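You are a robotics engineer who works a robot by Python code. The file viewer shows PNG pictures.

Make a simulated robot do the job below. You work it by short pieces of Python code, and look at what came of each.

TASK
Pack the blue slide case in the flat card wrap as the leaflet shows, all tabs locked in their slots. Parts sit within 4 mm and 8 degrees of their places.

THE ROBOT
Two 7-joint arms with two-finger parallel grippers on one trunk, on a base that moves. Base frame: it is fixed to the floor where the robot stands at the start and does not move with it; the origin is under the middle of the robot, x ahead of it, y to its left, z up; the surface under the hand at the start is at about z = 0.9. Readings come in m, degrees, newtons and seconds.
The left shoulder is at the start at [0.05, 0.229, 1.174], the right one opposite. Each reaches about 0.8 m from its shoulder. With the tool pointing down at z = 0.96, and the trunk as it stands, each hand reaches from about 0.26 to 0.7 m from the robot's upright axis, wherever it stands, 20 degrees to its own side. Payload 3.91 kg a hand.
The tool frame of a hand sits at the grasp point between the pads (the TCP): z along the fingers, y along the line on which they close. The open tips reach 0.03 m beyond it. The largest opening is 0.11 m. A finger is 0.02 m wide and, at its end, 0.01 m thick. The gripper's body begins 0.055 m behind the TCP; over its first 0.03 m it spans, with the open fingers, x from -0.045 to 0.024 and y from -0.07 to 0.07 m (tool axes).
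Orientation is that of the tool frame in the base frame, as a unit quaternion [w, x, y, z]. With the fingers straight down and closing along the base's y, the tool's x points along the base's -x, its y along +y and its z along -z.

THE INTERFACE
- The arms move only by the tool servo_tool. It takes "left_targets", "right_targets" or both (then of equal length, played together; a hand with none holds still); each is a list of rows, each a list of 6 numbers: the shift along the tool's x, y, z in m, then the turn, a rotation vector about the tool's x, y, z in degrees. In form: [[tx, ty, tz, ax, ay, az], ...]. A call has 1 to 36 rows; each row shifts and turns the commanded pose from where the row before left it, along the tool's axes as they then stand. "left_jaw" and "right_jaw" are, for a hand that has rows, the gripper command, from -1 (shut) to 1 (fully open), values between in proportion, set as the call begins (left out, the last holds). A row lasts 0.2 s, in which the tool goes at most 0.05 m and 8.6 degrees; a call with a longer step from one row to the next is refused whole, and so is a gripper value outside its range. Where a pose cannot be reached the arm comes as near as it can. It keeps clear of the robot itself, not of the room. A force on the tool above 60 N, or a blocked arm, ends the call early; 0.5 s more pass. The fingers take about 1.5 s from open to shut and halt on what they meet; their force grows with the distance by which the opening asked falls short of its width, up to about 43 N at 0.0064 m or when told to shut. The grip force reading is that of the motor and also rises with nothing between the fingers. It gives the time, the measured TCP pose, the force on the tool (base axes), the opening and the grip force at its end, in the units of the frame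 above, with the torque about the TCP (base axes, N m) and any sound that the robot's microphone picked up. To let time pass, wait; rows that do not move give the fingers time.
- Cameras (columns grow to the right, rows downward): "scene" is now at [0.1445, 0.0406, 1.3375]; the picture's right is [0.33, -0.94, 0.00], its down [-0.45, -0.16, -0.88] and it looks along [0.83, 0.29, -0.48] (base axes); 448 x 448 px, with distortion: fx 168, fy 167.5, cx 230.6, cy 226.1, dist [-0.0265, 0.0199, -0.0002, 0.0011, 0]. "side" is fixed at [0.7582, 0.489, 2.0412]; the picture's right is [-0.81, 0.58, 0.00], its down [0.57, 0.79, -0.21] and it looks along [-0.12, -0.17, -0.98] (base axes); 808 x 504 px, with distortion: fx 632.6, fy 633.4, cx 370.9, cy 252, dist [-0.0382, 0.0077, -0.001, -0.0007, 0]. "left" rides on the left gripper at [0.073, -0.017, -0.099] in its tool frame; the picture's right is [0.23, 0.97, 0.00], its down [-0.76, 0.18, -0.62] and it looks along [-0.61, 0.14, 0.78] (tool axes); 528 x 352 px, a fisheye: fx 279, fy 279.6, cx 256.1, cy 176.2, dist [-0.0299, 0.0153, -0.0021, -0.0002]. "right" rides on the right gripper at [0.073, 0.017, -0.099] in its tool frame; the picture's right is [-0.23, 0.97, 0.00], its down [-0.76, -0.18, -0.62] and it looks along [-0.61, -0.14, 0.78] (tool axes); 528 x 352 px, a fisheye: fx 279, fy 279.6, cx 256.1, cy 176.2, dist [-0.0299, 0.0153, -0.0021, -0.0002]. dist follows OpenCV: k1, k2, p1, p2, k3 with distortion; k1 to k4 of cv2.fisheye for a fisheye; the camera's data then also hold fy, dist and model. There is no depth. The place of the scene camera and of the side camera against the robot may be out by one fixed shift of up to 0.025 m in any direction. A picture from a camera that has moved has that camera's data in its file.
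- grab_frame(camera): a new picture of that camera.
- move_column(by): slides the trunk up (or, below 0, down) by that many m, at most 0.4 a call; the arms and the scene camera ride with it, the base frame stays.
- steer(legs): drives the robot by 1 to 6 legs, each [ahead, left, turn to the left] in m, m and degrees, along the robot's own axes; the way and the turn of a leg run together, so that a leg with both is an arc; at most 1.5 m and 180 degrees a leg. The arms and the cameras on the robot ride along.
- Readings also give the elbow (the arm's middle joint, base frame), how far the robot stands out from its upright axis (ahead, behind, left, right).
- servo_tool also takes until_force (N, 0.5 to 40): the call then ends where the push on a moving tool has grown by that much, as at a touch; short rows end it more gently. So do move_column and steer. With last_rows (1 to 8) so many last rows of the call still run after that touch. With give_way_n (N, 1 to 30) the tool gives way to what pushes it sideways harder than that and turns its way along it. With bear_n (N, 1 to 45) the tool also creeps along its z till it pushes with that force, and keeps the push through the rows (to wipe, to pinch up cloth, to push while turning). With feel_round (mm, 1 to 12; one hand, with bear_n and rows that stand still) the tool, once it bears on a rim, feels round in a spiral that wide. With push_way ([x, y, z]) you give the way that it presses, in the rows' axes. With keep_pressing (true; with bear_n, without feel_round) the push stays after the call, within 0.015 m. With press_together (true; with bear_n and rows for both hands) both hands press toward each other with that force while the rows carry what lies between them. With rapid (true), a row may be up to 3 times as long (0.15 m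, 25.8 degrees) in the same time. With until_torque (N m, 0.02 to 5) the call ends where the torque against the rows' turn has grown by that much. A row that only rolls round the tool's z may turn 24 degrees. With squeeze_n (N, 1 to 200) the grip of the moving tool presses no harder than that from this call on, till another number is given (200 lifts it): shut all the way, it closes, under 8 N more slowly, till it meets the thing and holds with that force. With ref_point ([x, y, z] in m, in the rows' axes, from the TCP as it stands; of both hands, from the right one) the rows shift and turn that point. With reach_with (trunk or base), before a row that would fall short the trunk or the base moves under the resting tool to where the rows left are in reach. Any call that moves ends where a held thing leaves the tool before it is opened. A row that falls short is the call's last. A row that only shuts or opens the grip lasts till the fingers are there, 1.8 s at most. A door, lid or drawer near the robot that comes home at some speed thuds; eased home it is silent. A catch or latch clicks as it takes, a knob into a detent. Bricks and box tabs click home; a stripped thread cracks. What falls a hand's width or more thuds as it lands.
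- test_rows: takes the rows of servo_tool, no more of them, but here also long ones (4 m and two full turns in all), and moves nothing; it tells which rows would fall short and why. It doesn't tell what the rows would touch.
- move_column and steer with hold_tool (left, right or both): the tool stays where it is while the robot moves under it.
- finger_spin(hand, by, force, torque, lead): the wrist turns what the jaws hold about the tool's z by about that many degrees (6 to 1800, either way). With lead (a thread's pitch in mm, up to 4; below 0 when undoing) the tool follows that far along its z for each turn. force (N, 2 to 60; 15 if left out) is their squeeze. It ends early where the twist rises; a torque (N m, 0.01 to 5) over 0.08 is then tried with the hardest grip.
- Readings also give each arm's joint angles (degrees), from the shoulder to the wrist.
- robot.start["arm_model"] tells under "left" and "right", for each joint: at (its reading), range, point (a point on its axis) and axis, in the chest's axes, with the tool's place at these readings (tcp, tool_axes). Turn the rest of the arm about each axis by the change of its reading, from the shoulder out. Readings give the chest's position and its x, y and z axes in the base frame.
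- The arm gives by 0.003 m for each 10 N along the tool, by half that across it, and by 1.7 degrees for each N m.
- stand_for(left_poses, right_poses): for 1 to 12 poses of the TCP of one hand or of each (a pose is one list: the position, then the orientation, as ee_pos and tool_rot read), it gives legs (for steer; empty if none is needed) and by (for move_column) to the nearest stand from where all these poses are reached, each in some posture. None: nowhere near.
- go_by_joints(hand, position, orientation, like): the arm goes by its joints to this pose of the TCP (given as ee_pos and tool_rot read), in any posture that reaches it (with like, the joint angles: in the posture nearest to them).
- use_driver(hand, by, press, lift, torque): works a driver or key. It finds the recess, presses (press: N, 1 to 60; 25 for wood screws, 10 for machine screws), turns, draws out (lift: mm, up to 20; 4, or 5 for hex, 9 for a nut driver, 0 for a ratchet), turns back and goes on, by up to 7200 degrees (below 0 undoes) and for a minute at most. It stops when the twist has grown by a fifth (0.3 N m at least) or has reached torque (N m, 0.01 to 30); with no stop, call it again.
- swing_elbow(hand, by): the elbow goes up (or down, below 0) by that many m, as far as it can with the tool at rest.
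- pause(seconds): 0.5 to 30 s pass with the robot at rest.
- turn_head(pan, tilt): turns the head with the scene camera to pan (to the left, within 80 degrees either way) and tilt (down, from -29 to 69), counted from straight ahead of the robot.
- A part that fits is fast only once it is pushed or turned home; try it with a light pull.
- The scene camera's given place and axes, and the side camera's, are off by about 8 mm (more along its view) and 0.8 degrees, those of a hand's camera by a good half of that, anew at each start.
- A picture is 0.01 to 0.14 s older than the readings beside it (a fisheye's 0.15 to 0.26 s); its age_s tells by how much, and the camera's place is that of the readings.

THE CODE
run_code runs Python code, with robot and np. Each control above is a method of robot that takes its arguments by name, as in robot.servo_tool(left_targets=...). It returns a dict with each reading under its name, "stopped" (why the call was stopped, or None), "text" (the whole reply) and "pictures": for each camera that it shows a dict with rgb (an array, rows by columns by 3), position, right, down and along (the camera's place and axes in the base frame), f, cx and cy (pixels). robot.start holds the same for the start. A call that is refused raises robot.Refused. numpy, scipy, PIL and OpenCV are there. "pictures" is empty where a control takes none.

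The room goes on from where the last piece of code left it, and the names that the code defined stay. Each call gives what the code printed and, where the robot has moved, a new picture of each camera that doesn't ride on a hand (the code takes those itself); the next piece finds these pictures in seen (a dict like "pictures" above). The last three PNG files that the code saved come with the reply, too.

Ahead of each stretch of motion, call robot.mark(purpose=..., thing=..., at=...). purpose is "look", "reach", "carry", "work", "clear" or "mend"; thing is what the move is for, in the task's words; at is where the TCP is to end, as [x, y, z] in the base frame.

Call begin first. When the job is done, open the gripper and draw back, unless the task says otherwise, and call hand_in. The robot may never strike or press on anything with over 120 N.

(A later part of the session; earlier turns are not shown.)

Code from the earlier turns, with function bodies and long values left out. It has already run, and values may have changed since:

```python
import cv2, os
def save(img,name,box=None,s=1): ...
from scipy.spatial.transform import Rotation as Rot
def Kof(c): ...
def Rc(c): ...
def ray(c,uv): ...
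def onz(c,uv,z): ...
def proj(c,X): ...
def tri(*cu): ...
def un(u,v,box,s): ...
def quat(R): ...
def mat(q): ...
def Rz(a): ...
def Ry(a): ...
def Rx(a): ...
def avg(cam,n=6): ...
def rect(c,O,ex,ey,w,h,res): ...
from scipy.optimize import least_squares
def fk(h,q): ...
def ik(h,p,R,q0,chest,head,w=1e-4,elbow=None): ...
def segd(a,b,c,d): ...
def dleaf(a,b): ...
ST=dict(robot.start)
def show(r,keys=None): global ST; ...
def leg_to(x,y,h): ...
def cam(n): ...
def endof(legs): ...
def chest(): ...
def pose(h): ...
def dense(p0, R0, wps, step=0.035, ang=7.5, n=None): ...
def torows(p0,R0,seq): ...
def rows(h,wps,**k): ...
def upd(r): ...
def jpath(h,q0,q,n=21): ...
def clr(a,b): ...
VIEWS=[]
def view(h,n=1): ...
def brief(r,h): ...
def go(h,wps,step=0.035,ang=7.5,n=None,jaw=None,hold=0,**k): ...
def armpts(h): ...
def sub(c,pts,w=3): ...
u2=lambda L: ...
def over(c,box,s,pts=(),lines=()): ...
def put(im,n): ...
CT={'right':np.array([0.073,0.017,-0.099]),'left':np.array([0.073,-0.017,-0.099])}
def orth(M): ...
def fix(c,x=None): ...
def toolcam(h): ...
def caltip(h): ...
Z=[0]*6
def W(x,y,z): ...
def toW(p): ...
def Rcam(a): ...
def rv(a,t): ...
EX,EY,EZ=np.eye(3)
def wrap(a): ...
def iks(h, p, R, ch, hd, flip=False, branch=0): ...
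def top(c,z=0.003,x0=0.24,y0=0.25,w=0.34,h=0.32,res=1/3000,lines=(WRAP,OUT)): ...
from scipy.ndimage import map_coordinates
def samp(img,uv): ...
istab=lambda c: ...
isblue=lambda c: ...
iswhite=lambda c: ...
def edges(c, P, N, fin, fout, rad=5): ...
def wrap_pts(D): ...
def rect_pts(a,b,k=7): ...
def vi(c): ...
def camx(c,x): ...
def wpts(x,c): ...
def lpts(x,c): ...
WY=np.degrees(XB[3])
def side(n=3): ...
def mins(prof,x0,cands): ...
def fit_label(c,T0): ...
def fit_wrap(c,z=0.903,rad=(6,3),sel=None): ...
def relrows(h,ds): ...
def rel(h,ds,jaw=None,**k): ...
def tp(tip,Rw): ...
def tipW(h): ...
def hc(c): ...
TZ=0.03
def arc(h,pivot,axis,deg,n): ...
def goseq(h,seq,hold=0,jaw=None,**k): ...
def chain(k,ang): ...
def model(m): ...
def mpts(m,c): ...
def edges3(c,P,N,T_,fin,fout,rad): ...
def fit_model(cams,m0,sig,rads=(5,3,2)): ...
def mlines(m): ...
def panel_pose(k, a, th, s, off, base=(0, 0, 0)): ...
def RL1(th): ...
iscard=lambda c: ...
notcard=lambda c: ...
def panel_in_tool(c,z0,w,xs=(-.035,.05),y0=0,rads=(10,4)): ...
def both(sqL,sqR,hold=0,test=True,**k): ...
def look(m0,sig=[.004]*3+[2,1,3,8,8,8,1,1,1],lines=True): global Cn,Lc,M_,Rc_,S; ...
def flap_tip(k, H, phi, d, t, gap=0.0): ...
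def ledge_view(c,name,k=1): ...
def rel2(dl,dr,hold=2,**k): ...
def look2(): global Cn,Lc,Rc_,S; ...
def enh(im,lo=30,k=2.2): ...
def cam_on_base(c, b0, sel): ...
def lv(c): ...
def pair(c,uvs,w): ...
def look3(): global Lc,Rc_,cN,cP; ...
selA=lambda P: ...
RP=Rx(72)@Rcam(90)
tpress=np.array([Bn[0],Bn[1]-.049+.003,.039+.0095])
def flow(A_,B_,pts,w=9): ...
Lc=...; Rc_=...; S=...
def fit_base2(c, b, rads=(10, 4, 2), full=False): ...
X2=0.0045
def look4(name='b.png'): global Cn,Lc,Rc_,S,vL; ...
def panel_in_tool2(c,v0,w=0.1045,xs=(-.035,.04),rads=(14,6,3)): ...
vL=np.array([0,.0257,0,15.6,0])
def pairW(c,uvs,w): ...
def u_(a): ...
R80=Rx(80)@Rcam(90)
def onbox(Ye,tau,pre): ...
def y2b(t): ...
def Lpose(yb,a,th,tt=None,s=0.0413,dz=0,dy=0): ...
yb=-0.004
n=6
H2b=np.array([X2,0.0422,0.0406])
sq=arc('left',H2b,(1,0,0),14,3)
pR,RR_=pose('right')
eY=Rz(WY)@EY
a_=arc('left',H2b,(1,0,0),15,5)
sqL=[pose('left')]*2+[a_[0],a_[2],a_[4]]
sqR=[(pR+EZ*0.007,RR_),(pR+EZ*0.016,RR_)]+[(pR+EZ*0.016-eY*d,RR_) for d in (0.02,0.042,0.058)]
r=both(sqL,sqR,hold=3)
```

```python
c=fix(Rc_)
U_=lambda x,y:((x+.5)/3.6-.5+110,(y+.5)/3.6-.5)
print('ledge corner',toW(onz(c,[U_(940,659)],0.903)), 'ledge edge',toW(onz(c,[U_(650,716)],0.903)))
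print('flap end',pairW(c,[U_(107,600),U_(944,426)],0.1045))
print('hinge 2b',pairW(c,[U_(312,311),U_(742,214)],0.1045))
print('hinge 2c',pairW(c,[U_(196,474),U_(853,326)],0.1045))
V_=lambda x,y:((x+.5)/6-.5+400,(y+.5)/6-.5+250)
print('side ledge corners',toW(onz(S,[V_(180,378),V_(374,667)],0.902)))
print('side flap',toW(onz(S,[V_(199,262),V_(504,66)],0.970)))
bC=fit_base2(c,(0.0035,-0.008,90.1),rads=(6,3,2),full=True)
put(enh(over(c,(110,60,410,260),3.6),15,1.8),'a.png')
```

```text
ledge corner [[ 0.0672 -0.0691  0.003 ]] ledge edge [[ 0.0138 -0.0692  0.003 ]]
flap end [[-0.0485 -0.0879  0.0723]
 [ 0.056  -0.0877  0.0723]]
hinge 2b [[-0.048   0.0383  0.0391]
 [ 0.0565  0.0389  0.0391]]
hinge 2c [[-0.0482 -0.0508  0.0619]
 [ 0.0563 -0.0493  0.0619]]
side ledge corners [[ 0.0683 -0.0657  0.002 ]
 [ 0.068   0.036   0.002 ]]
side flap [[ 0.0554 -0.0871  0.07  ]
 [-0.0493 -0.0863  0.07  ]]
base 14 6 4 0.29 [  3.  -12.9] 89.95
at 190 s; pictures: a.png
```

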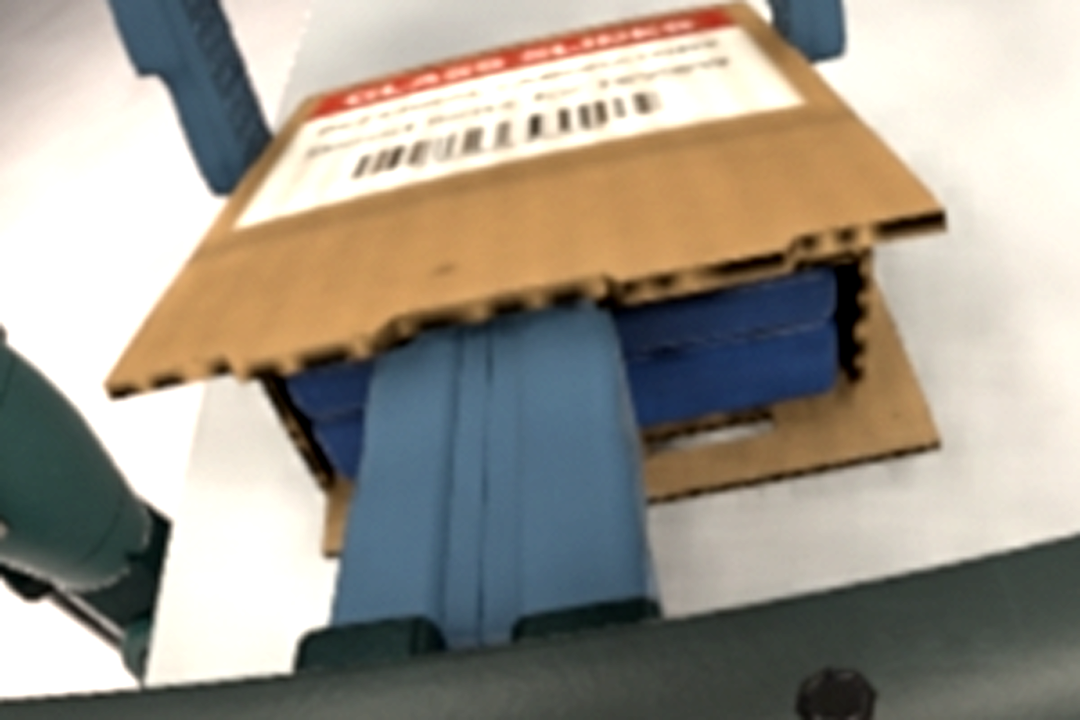

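```python
U2=lambda x,y:((x+.5)/3.6-.5+110,(y+.5)/3.6-.5+60)
print('ledge',pairW(c,[U2(324,551),U2(940,442)],0.1163))
yb=-0.0105
pLf=Lpose(yb,88,177.5,182,s=0.043,dz=-0.0012)
print(toW(pLf[0]+TZ*pLf[1][:,2]))
sqR=dense(*pose('right'),[tp((X2,-0.098,0.050),R80)],step=0.02)
sqR+=[tp((X2,-0.101,0.062),Rx(77)@Rcam(90)),tp((X2,-0.090,0.073),Rx(74)@Rcam(90)),tp((X2,-0.068,0.071),RP),tp((X2,-0.048,0.064),RP),tp((X2,-0.044,0.058),RP)]
sqL=[pose('left')]*2+dense(*pose('left'),[pLf],n=3)+[pLf]*(len(sqR)-5)
print(len(sqR),len(sqL),[round(float(clr(p,R)),3) for p,R in sqR])
print(robot.test_rows(left_targets=torows(*pose('left'),sqL),right_targets=torows(*pose('right'),sqR))['text'])
print([ (j['range']) for j in robot.start['arm_model']['left']['joints']] if 'joints' in robot.start['arm_model']['left'] else robot.start['arm_model']['left'].keys())
for (pl,Rl),(pr,Rr) in zip(sqL,sqR): print(toW(pl+Rl@CT['left']),toW(pr+Rr@CT['right']),np.linalg.norm(pl+Rl@CT['left']-pr-Rr@CT['right']).round(3))
print(tpress)
```

```text
ledge [[-0.0484 -0.0668  0.0011]
 [ 0.0679 -0.0675  0.0011]]
[ 0.0045 -0.0075  0.0391]
7 7 [0.041, 0.023, 0.022, 0.034, 0.053, 0.071, 0.074]
every row is in reach
dict_keys(['at', 'range', 'point', 'axis', 'slides', 'tcp', 'tool_axes'])
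[ 0.0227 -0.0565  0.1879] [ 0.0208 -0.1937  0.1454] 0.144
[ 0.0227 -0.0565  0.1879] [ 0.0215 -0.2124  0.1443] 0.162
[ 0.0223 -0.0662  0.1809] [ 0.0215 -0.2103  0.1621] 0.145
[ 0.0219 -0.0758  0.1734] [ 0.0215 -0.1939  0.1787] 0.118
[ 0.0215 -0.085   0.1654] [ 0.0215 -0.1681  0.1803] 0.084
[ 0.0215 -0.085   0.1654] [ 0.0215 -0.1481  0.1733] 0.064
[ 0.0215 -0.085   0.1654] [ 0.0215 -0.1441  0.1673] 0.059
[ 0.0035 -0.0505  0.0485]
at 190 s; pictures: scene, side
```

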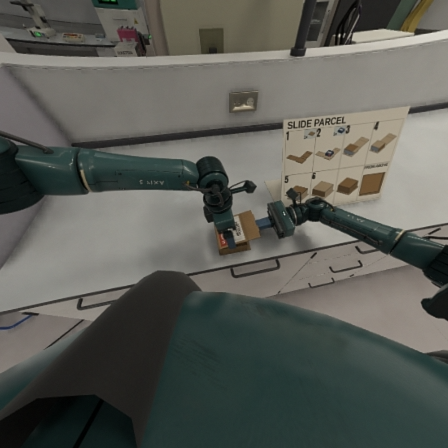

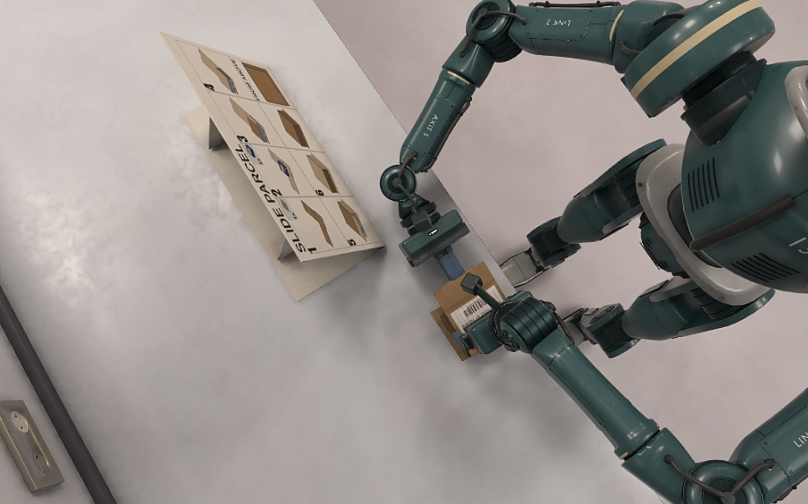

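```python
R76=Rx(76)@Rcam(90)
sqR=dense(*pose('right'),[tp((X2,-0.098,0.050),R80)],step=0.02)
sqR+=[tp((X2,-0.101,0.062),Rx(78)@Rcam(90)),tp((X2,-0.090,0.073),R76),tp((X2,-0.068,0.072),R76),tp((X2,-0.049,0.066),R76),tp((X2,-0.044,0.061),R76)]
H2b=np.array([X2,0.0385,0.0406])
a_=[(p-eY*0.003*(i+1)/3,R) for i,(p,R) in enumerate(arc('left',H2b,(1,0,0),11.5,3))]
sqL=[pose('left')]*2+a_+[a_[-1]]*(len(sqR)-5)
robot.mark(purpose='work',thing='card wrap, FOLD LAST arm',at=[float(x) for x in sqL[-1][0]])
r=both(sqL,sqR,hold=3)
look4()
bS=fit_base2(S,(0.003,-0.010,90.1),rads=(3,2,2))
save(S['rgb'],'a.png',(400,250,560,390),6)
```

```text
left pos [0.5282, 0.5194, 0.9694] F [0.5, 1.8, 6.8] T [0.32, -0.09, -0.02] gap 0.1021 42.7 q [86.1, -2.1, -108.0, 80.5, -91.7, 74.9, -5.3] el [0.49, 0.7921, 1.2532] chest [0.1203, 0.6136, 1.2792] stop None
  >> left joints allow a turn about the tool's z of: [160.0, -180.0]
  >> right joints allow a turn about the tool's z of: [320.0, -80.0]
right pos [0.5242, 0.455, 0.9687] F [0.3, 0.3, 0.2] T [-0.04, 0.0, 0.0] gap 0.0 0.0 q [29.3, 49.9, -53.8, 89.5, -42.6, 57.2, -98.7] el [0.2558, 0.1484, 1.0987] chest [0.1203, 0.6136, 1.2792] stop None
  >> left joints allow a turn about the tool's z of: [160.0, -180.0]
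  >> right joints allow a turn about the tool's z of: [320.0, -80.0]
tips [ 0.0067 -0.0048  0.0395] [ 0.0051 -0.0419  0.0615]
left 24 24 res 1.02 face y,z mm [-0.1 24.3] rot [0.  4.2 0.2]
left tool [ 3.3 -0.2 -0.2] [ 0.0067 -0.0048  0.0395]
base 3 12 0 0.13 [  3.5 -10.1] 89.6
at 192 s; pictures: scene, side, b.png, c.png, a.png
```

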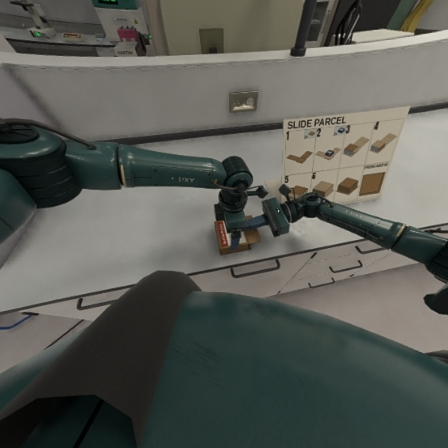

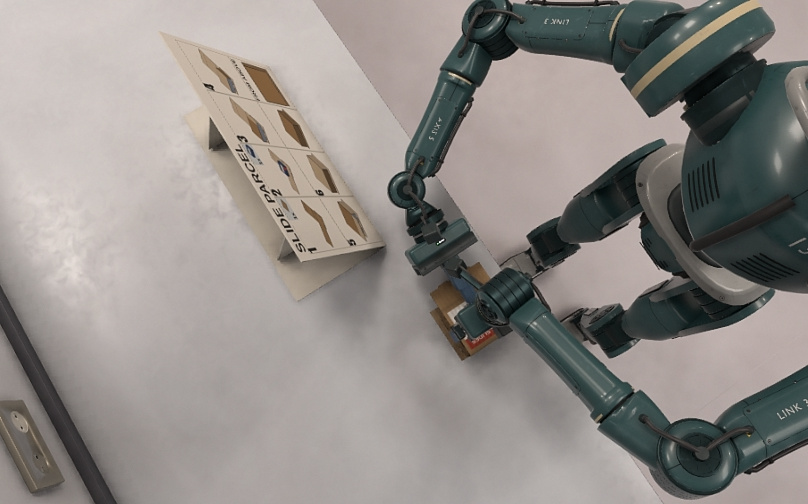

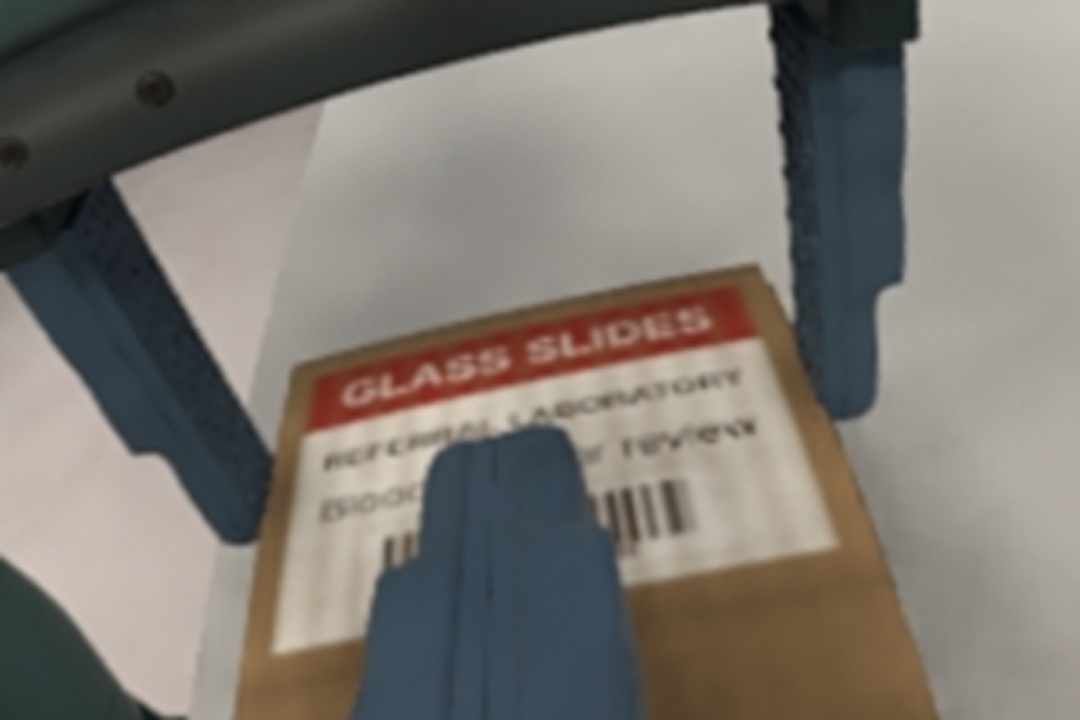

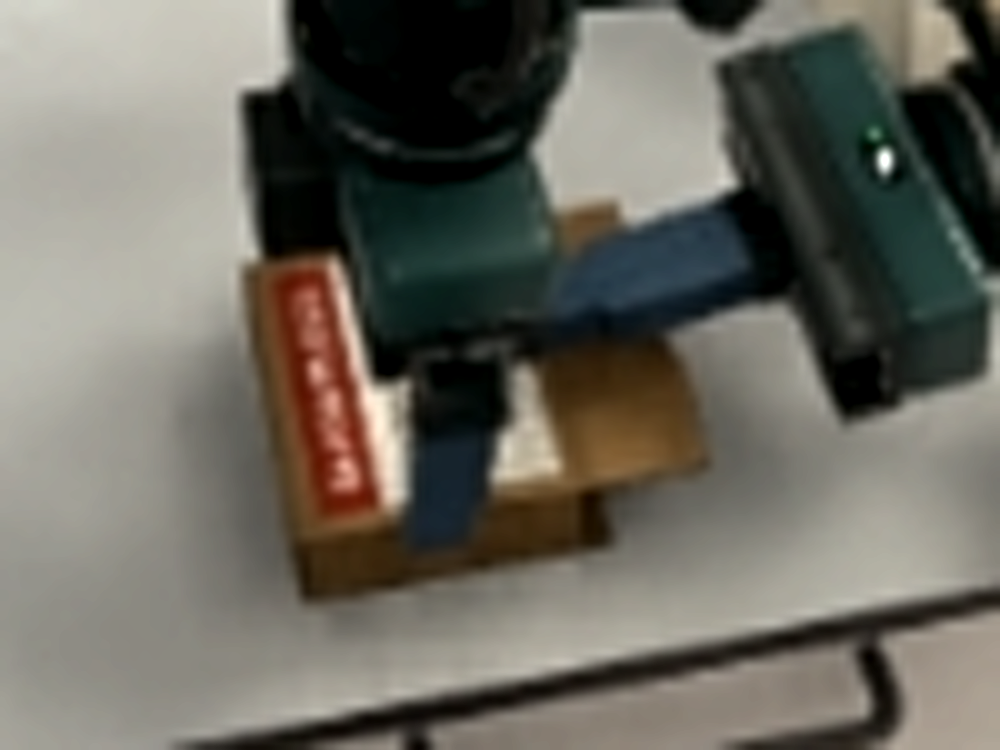

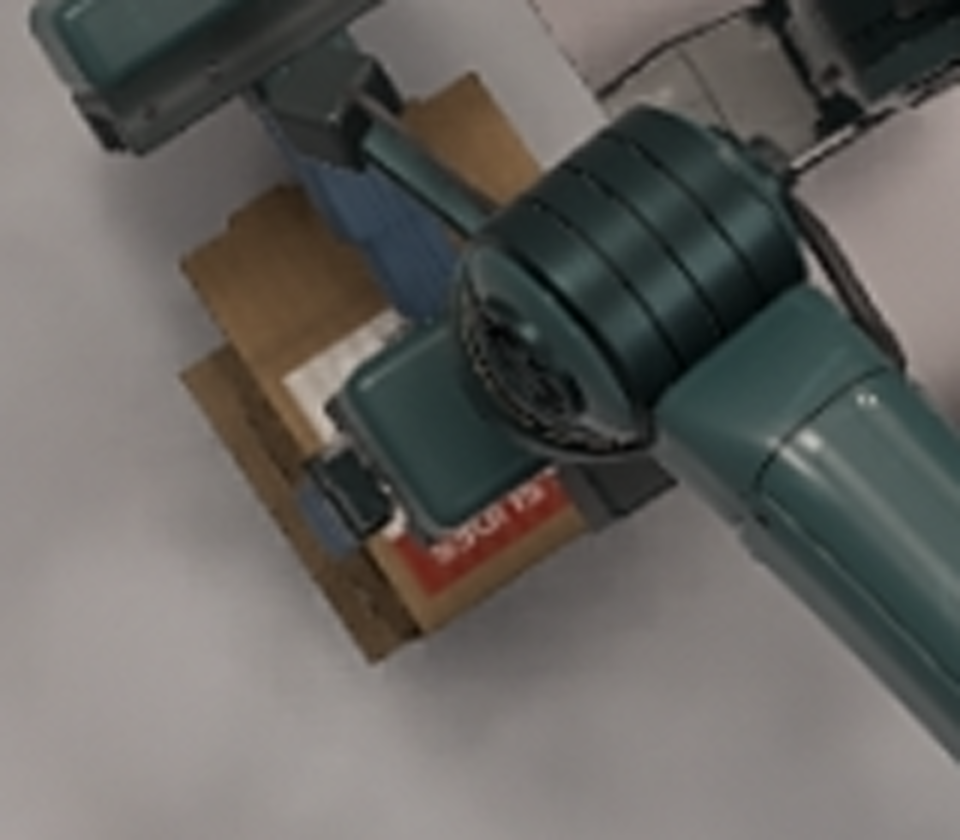

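```python
print('ledge',toW(onz(S,[V_(180,375),V_(372,664)],0.002)))
print('flap',toW(onz(S,[V_(180,263),V_(473,72)],0.045)),toW(onz(S,[V_(180,263),V_(473,72)],0.945)))
print('2b',toW(onz(S,[V_(428,633),V_(585,533)],0.942)))
c=fix(Rc_)
print('2b R',pairW(c,[U_(294,365),U_(758,264)],0.1045))
put(enh(over(S,(420,290,520,375),11),20,1.8),'a.png')
put(enh(over(Lc,(0,0,528,352),2),10,1.6),'b.png')
put(enh(over(Rc_,(0,0,528,352),2),10,1.6),'c.png')
```

```text
ledge [[-0.0646 -0.1034 -0.898 ]
 [-0.0642  0.0789 -0.898 ]]
flap [[-0.0915 -0.1507 -0.855 ]
 [-0.2806 -0.1506 -0.855 ]] [[ 0.056  -0.0915  0.045 ]
 [-0.0474 -0.0914  0.045 ]]
2b [[0.0556 0.0346 0.042 ]
 [0.0017 0.036  0.042 ]]
2b R [[-0.0467  0.0358  0.0403]
 [ 0.0578  0.0353  0.0403]]
at 192 s; pictures: a.png, b.png, c.png
```

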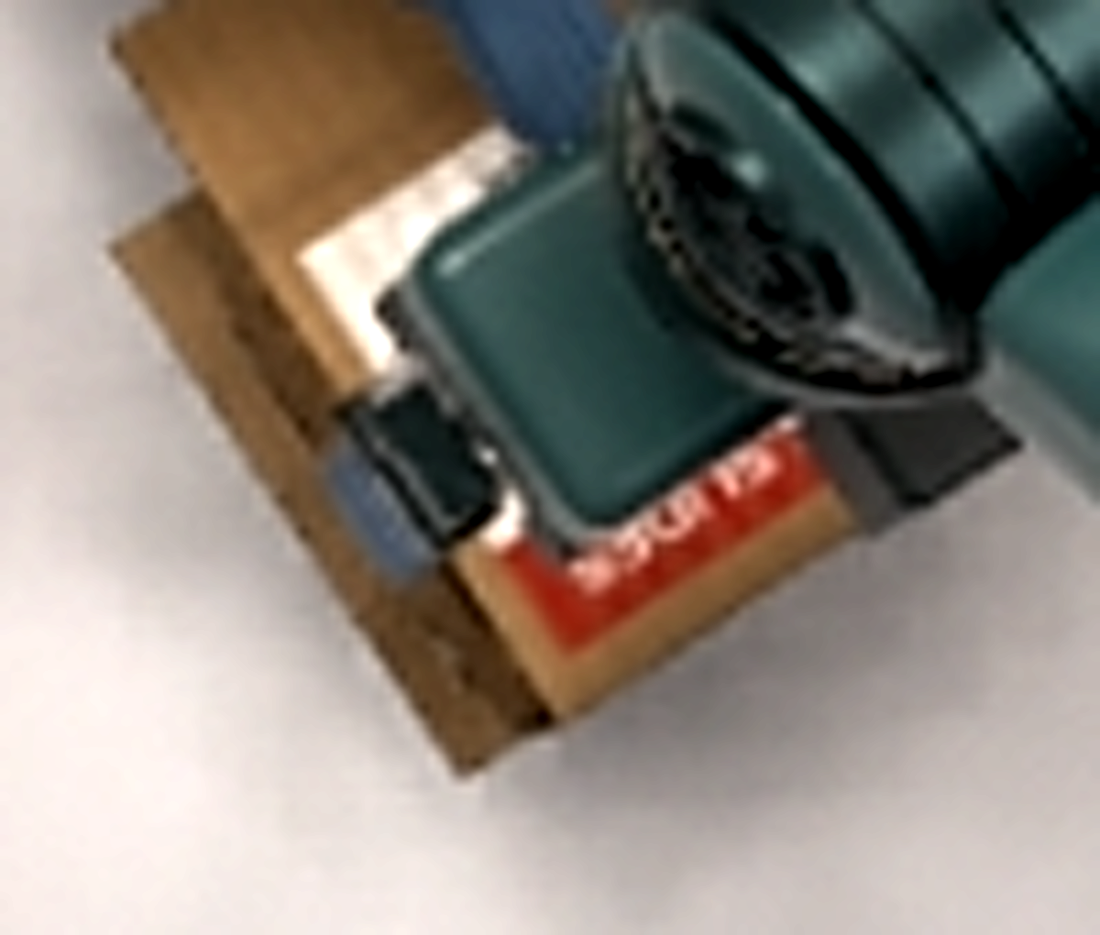

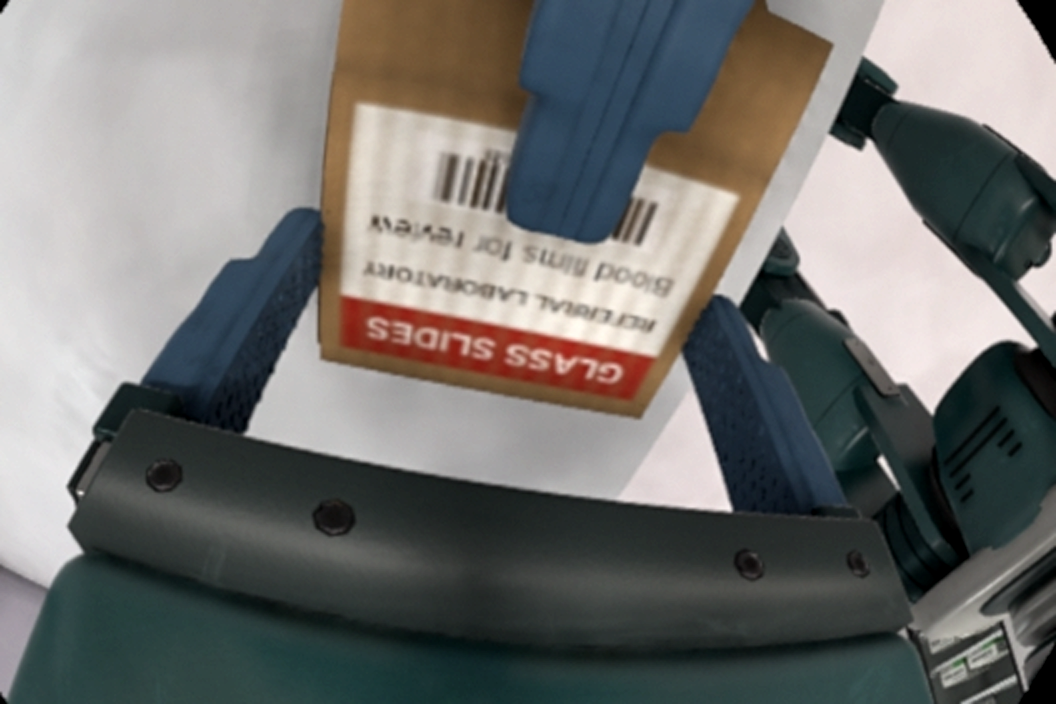

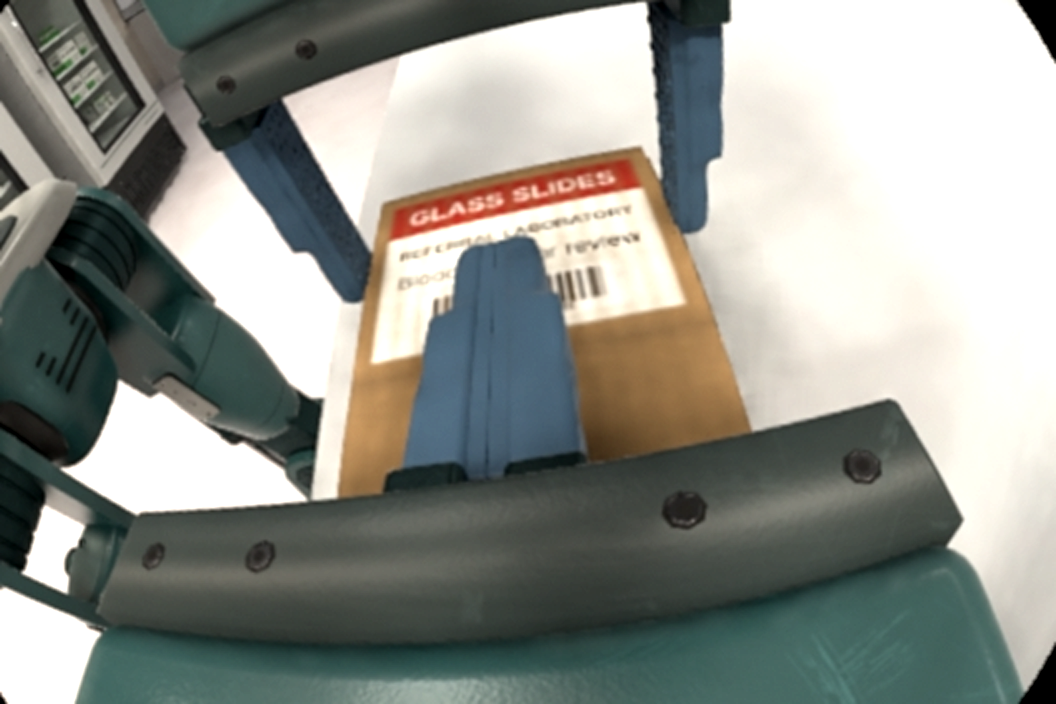

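```python
robot.mark(purpose='mend',thing='card wrap, FOLD LAST arm',at=[float(x) for x in pose('right')[0]-EZ*0.015])
r=rel('right',[(0,-0.001,-0.007),(0,0,-0.004),(0,0,-0.004),(0,0,0),(0,0,0),(0,0,0)])
print(r['left_ft_force'],r['left_torque'],tipW('right'),tipW('left'))
Lc=view('left',3);vL=panel_in_tool2(Lc,vL)
Lb=Lc
put(enh(over(Lc,(120,0,440,230),3.3),10,1.6),'b.png')
```

```text
right pos [0.5234, 0.4548, 0.9582] F [0.0, 0.1, 8.8] T [0.29, -0.03, -0.01] gap 0.0 0.0 q [28.3, 48.7, -53.5, 87.3, -42.1, 58.2, -101.0] el [0.2586, 0.1534, 1.0925] chest [0.1199, 0.6137, 1.2793] stop None
  >> right joints allow a turn about the tool's z of: [320.0, -80.0]
[1.4, 0.5, 4.3] [0.28, -0.17, 0.0] [ 0.0043 -0.0421  0.0513] [ 0.006  -0.0079  0.0371]
left 24 24 res 0.88 face y,z mm [-0.2 24. ] rot [ 0.   3.4 -0.1]
at 193 s; pictures: scene, side, b.png
```

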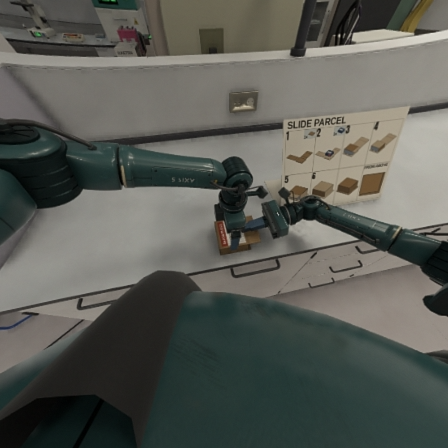

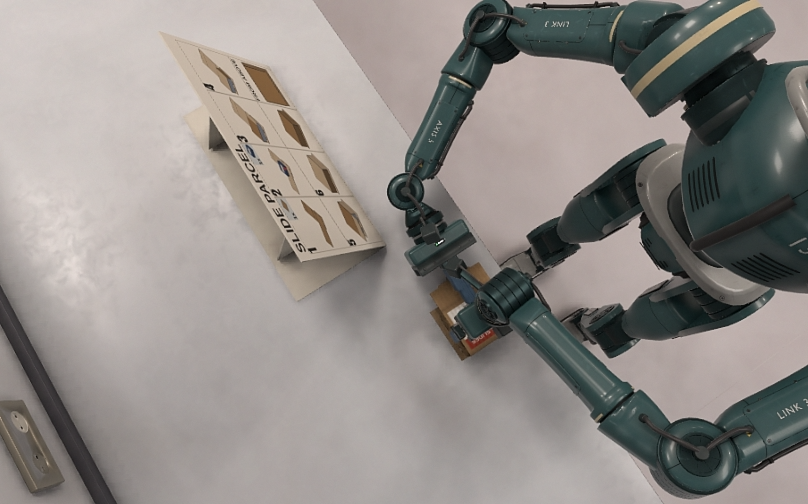

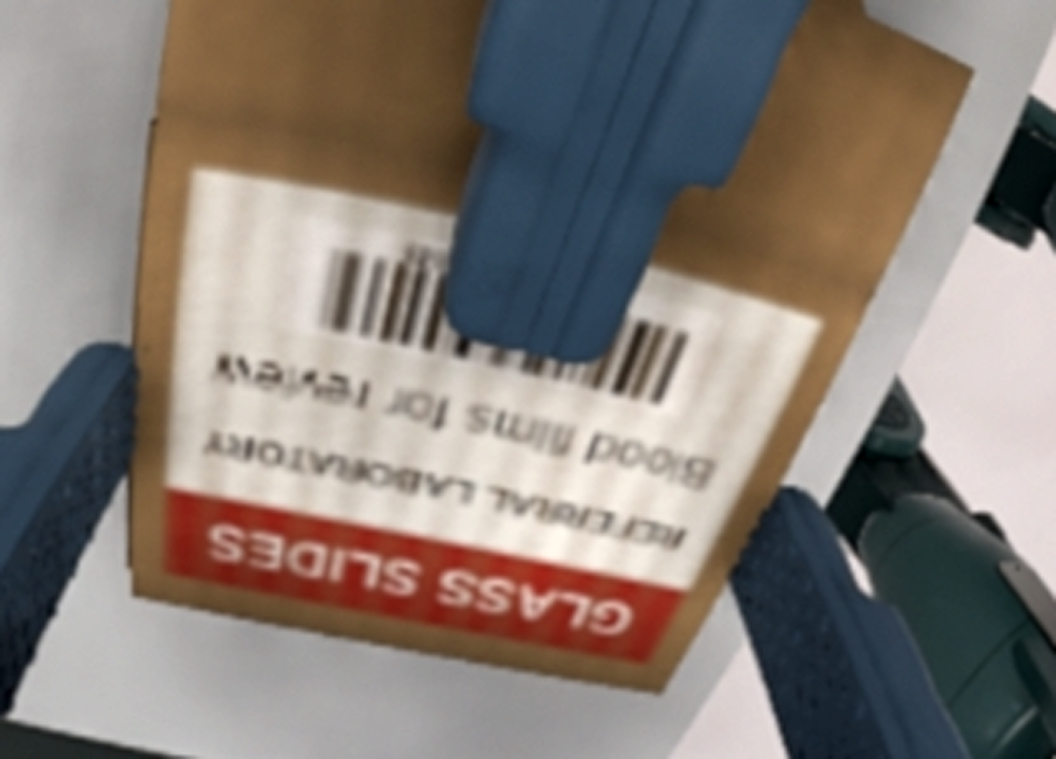

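```python
ref=[v for v in VIEWS if v['hand']=='left'][-3]
vr=panel_in_tool2(ref,[0.0003,0.025,0,4.8,0.2])
def tc(c):
    d=toolcam(c['hand']);d['rgb']=c['rgb'];return fix(d)
gx,gy=np.meshgrid(np.arange(-0.040,0.044,0.0006),np.arange(-0.050,0.050,0.0006));GP=np.c_[gx.ravel(),gy.ravel(),0*gx.ravel()]
def Tp(v,P): return P@Rot.from_rotvec(v[3:],degrees=True).as_matrix().T+v[:3]
def feat(rgb,s):
    g=np.log(rgb[...,1].astype(np.float32)+8);return cv2.GaussianBlur(g,(0,0),s)-cv2.GaussianBlur(g,(0,0),3*s)
def smp(im,uv): return map_coordinates(im,[uv[:,1],uv[:,0]],order=1,mode='nearest')
v6r=np.r_[0,vr];uvr=proj(tc(ref),Tp(v6r,GP))
def panel6(c,v0):
    d=tc(c);v=np.array(v0,float);rgb=c['rgb'].astype(float)
    bad=cv2.dilate((rgb[...,2]>1.15*rgb[...,0]+3).astype(np.uint8),np.ones((17,17),np.uint8)).astype(float)
    for s in (4,2,1):
        T=smp(feat(ref['rgb'],s),uvr);F=feat(c['rgb'],s);ok=smp(bad,proj(d,Tp(v,GP)))<.1
        so=least_squares(lambda v:smp(F,proj(d,Tp(v,GP[ok])))-T[ok],v,x_scale=[.001]*3+[1]*3,diff_step=None,loss='soft_l1',f_scale=.03,max_nfev=25);v=so.x
    print('panel in left tool: mm',(v[:3]*1000).round(1),'rot',v[3:].round(1),'res',np.abs(so.fun).mean().round(3));return v
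v6=panel6(Lb,v6r)
pL,RL_=pose('left');tl_=tipW('left')
tgt=tp(tl_+[0,0.0005,0.0033],RL1(180))
pR,RR_=pose('right')
robot.mark(purpose='mend',thing='card wrap, FOLD LAST arm',at=[float(x) for x in tgt[0]])
r=both([(pL,RL_)]*3+[tgt],[(pR-EZ*0.003,RR_)]*4,hold=2,left_jaw=1.0)
Lc=view('left',3);v6=panel6(Lc,[0,0,0.0265,0,0,0])
S=side();put(enh(over(S,(420,290,520,375),11),20,1.8),'a.png')
put(enh(over(Lc,(120,0,440,230),3.3),10,1.6),'b.png')
```

```text
left 24 24 res 0.39 face y,z mm [ 0.3 25. ] rot [0.  4.8 0.2]
panel in left tool: mm [ 0.   0.3 24.9] rot [-0.1  2.9  0.2] res 0.006
left pos [0.5249, 0.5183, 0.9681] F [-0.1, -0.1, -0.3] T [0.02, -0.03, 0.0] gap 0.1097 0.0 q [85.5, 0.7, -107.2, 83.0, -92.3, 71.7, -5.5] el [0.4911, 0.8064, 1.2488] chest [0.1204, 0.6146, 1.2806] stop None
  >> left joints allow a turn about the tool's z of: [160.0, -180.0]
  >> right joints allow a turn about the tool's z of: [320.0, -80.0]
right pos [0.5233, 0.4538, 0.9588] F [0.5, 0.8, 15.6] T [0.4, -0.02, 0.0] gap 0.0 0.1 q [28.1, 48.5, -53.1, 86.8, -41.6, 58.7, -101.7] el [0.257, 0.1558, 1.0919] chest [0.1204, 0.6146, 1.2806] stop None
  >> left joints allow a turn about the tool's z of: [160.0, -180.0]
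  >> right joints allow a turn about the tool's z of: [320.0, -80.0]
tips [ 0.0032 -0.0081  0.0381] [ 0.0043 -0.043   0.0522]
panel in left tool: mm [ 0.7 -0.4 25. ] rot [ 0.5 -0.9  0.3] res 0.008
at 195 s; pictures: scene, side, a.png, b.png
```

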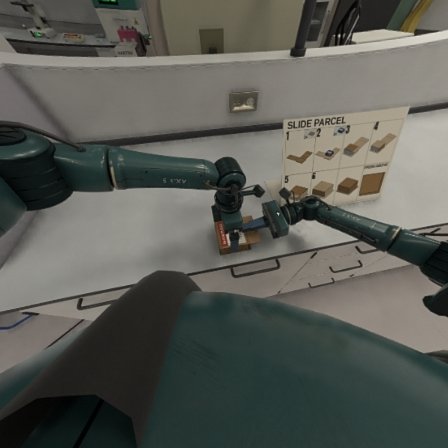

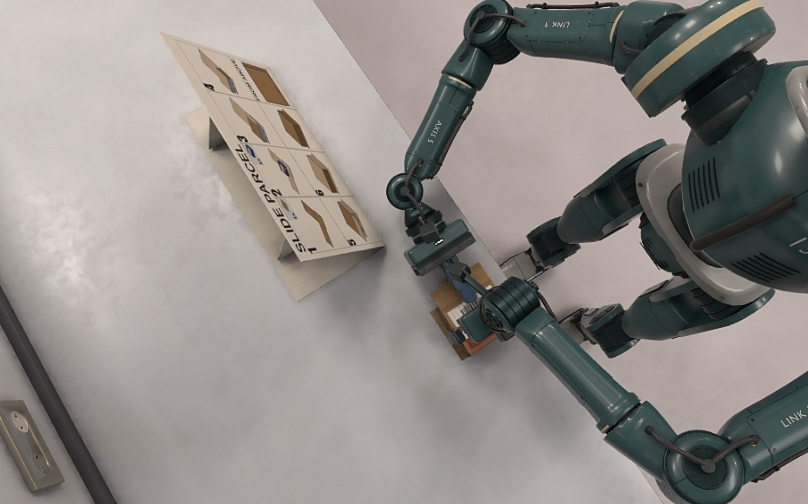

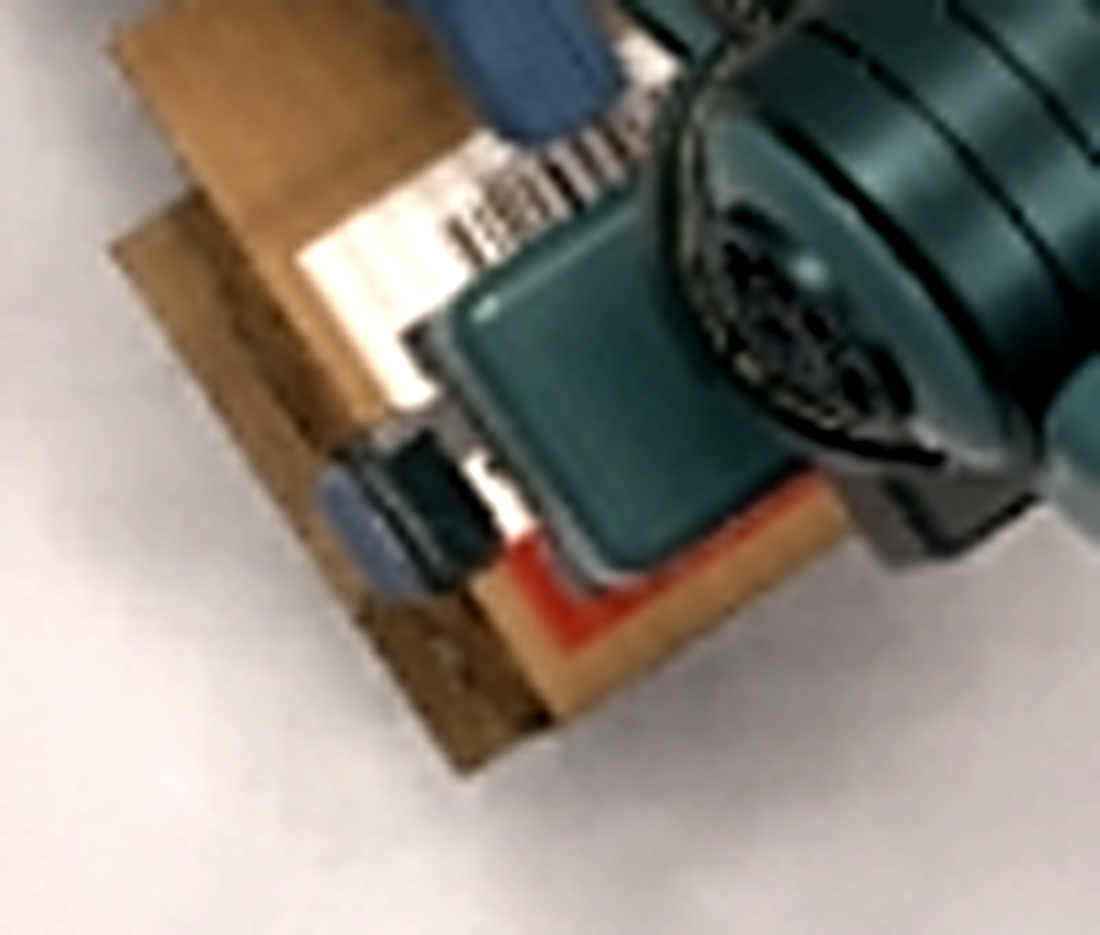

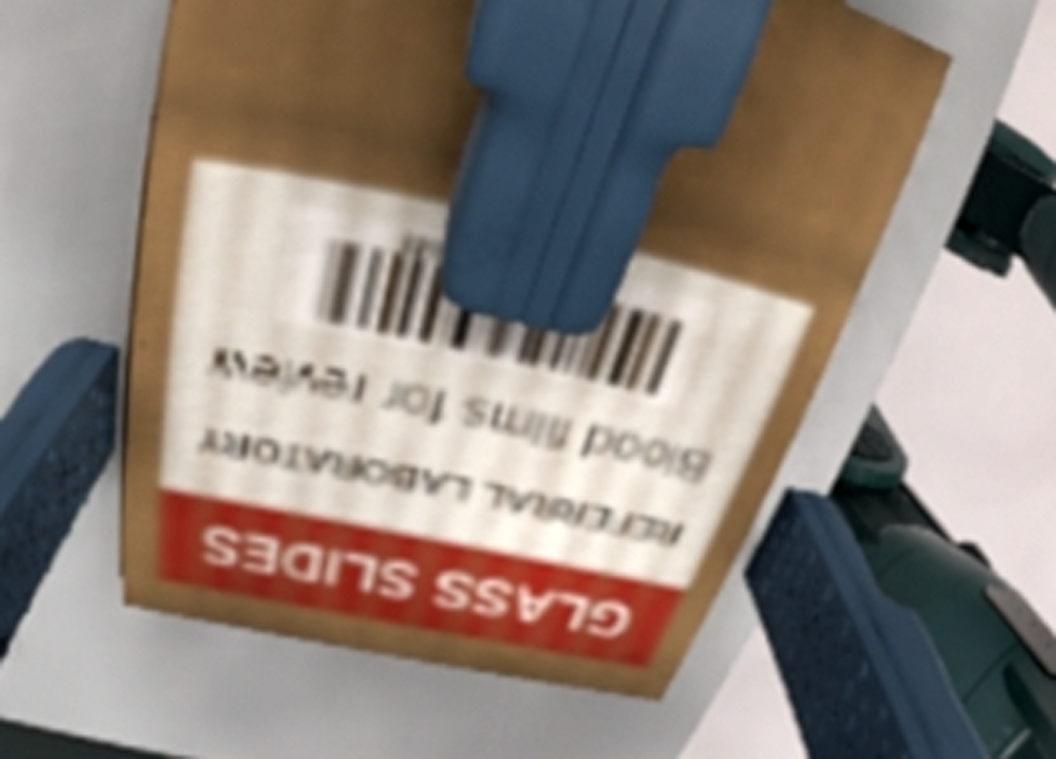

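```python
r=robot.servo_tool(left_targets=[[0,-0.0004,-0.0015,0.4,-0.5,0.2],Z],ref_point=[0,0,0.026]);brief(r,'left')
Lc=view('left',3);v6=panel6(Lc,[0,0,0.0265,0,0,0]);print(tipW('left'))
```

```text
left pos [0.5259, 0.5184, 0.9711] F [0.6, 0.2, -0.1] T [0.0, 0.03, -0.02] gap 0.1097 0.0 q [85.7, 0.4, -107.2, 82.9, -92.2, 72.2, -5.4] el [0.4908, 0.8055, 1.2515] chest [0.1204, 0.6148, 1.2806] stop None
  >> left joints allow a turn about the tool's z of: [160.0, -180.0]
panel in left tool: mm [-0.2 -0.9 25.5] rot [ 0.5 -1.1  0.3] res 0.009
[ 0.0043 -0.0077  0.0411]
at 196 s; pictures: scene, side
```

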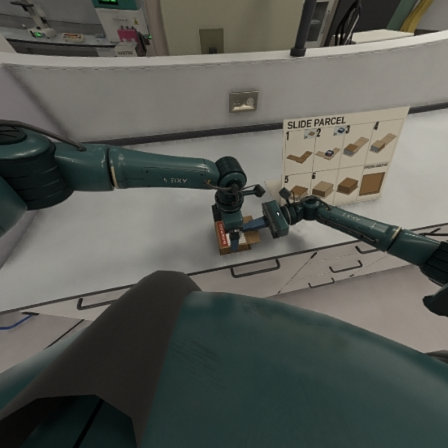

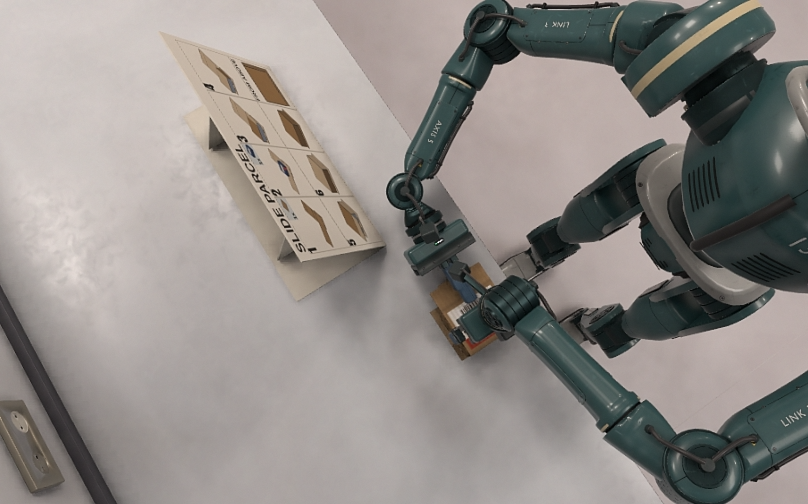

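```python
r=robot.servo_tool(left_targets=[[0,-0.0006,-0.001,0,-0.2,0],Z],ref_point=[0,0,0.026]);brief(r,'left')
Lc=view('left',3);v6=panel6(Lc,[0,0,0.0265,0,0,0]);print(tipW('left'))
if 0.0262<=v6[2]<=0.0270:
    r=robot.servo_tool(left_targets=[Z],left_jaw=-1.0);brief(r,'left')
    Lc=view('left',3);v6=panel6(Lc,v6);print(tipW('left'),r['right_ft_force'])
```

```text
left pos [0.5265, 0.5189, 0.9716] F [-0.7, 0.7, -0.9] T [-0.01, 0.0, 0.0] gap 0.1097 0.1 q [85.8, 0.6, -107.2, 83.0, -92.2, 72.3, -5.5] el [0.495, 0.8035, 1.2516] chest [0.1204, 0.6149, 1.2805] stop None
  >> left joints allow a turn about the tool's z of: [160.0, -180.0]
panel in left tool: mm [-0.2 -0.3 27.3] rot [ 0.3 -0.6  0.2] res 0.008
[ 0.0049 -0.0072  0.0416]
at 196 s; pictures: scene, side
```

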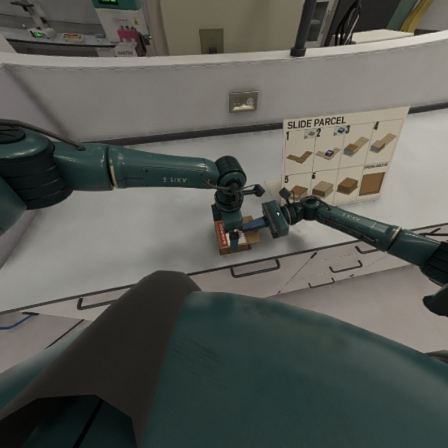

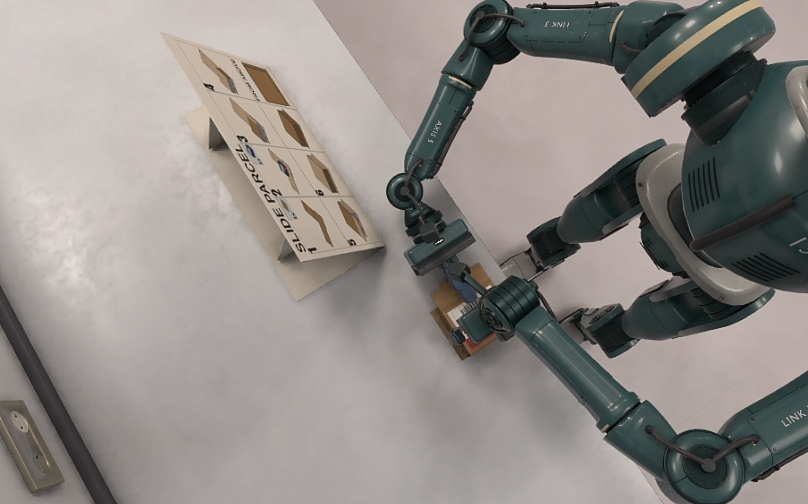

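```python
r=robot.servo_tool(left_targets=[[0,0,0.0005,0,0,0]]);brief(r,'left')
Lc=view('left',3);v6=panel6(Lc,[0,0,0.0265,0,0,0]);print(tipW('left'))
if 0.0260<=v6[2]<=0.0273:
    r=robot.servo_tool(left_targets=[Z],left_jaw=-1.0);brief(r,'left')
    Lc=view('left',3);v6=panel6(Lc,v6);print(tipW('left'),r['right_ft_force'])
put(enh(over(Lc,(120,0,440,230),3.3),10,1.6),'b.png')
Rc_=view('right',4);put(enh(over(Rc_,(110,0,410,200),3.6),15,1.6),'a.png')
```

```text
left pos [0.5264, 0.5189, 0.9717] F [-0.1, -0.7, 0.9] T [0.0, 0.01, -0.02] gap 0.1097 0.1 q [85.8, 0.6, -107.2, 83.0, -92.1, 72.3, -5.5] el [0.495, 0.8035, 1.2516] chest [0.1204, 0.6148, 1.2805] stop None
  >> left joints allow a turn about the tool's z of: [160.0, -180.0]
panel in left tool: mm [ 0.9  0.1 27.6] rot [ 0.4 -0.6  0.3] res 0.008
[ 0.0048 -0.0072  0.0417]
at 197 s; pictures: scene, side, b.png, a.png
```

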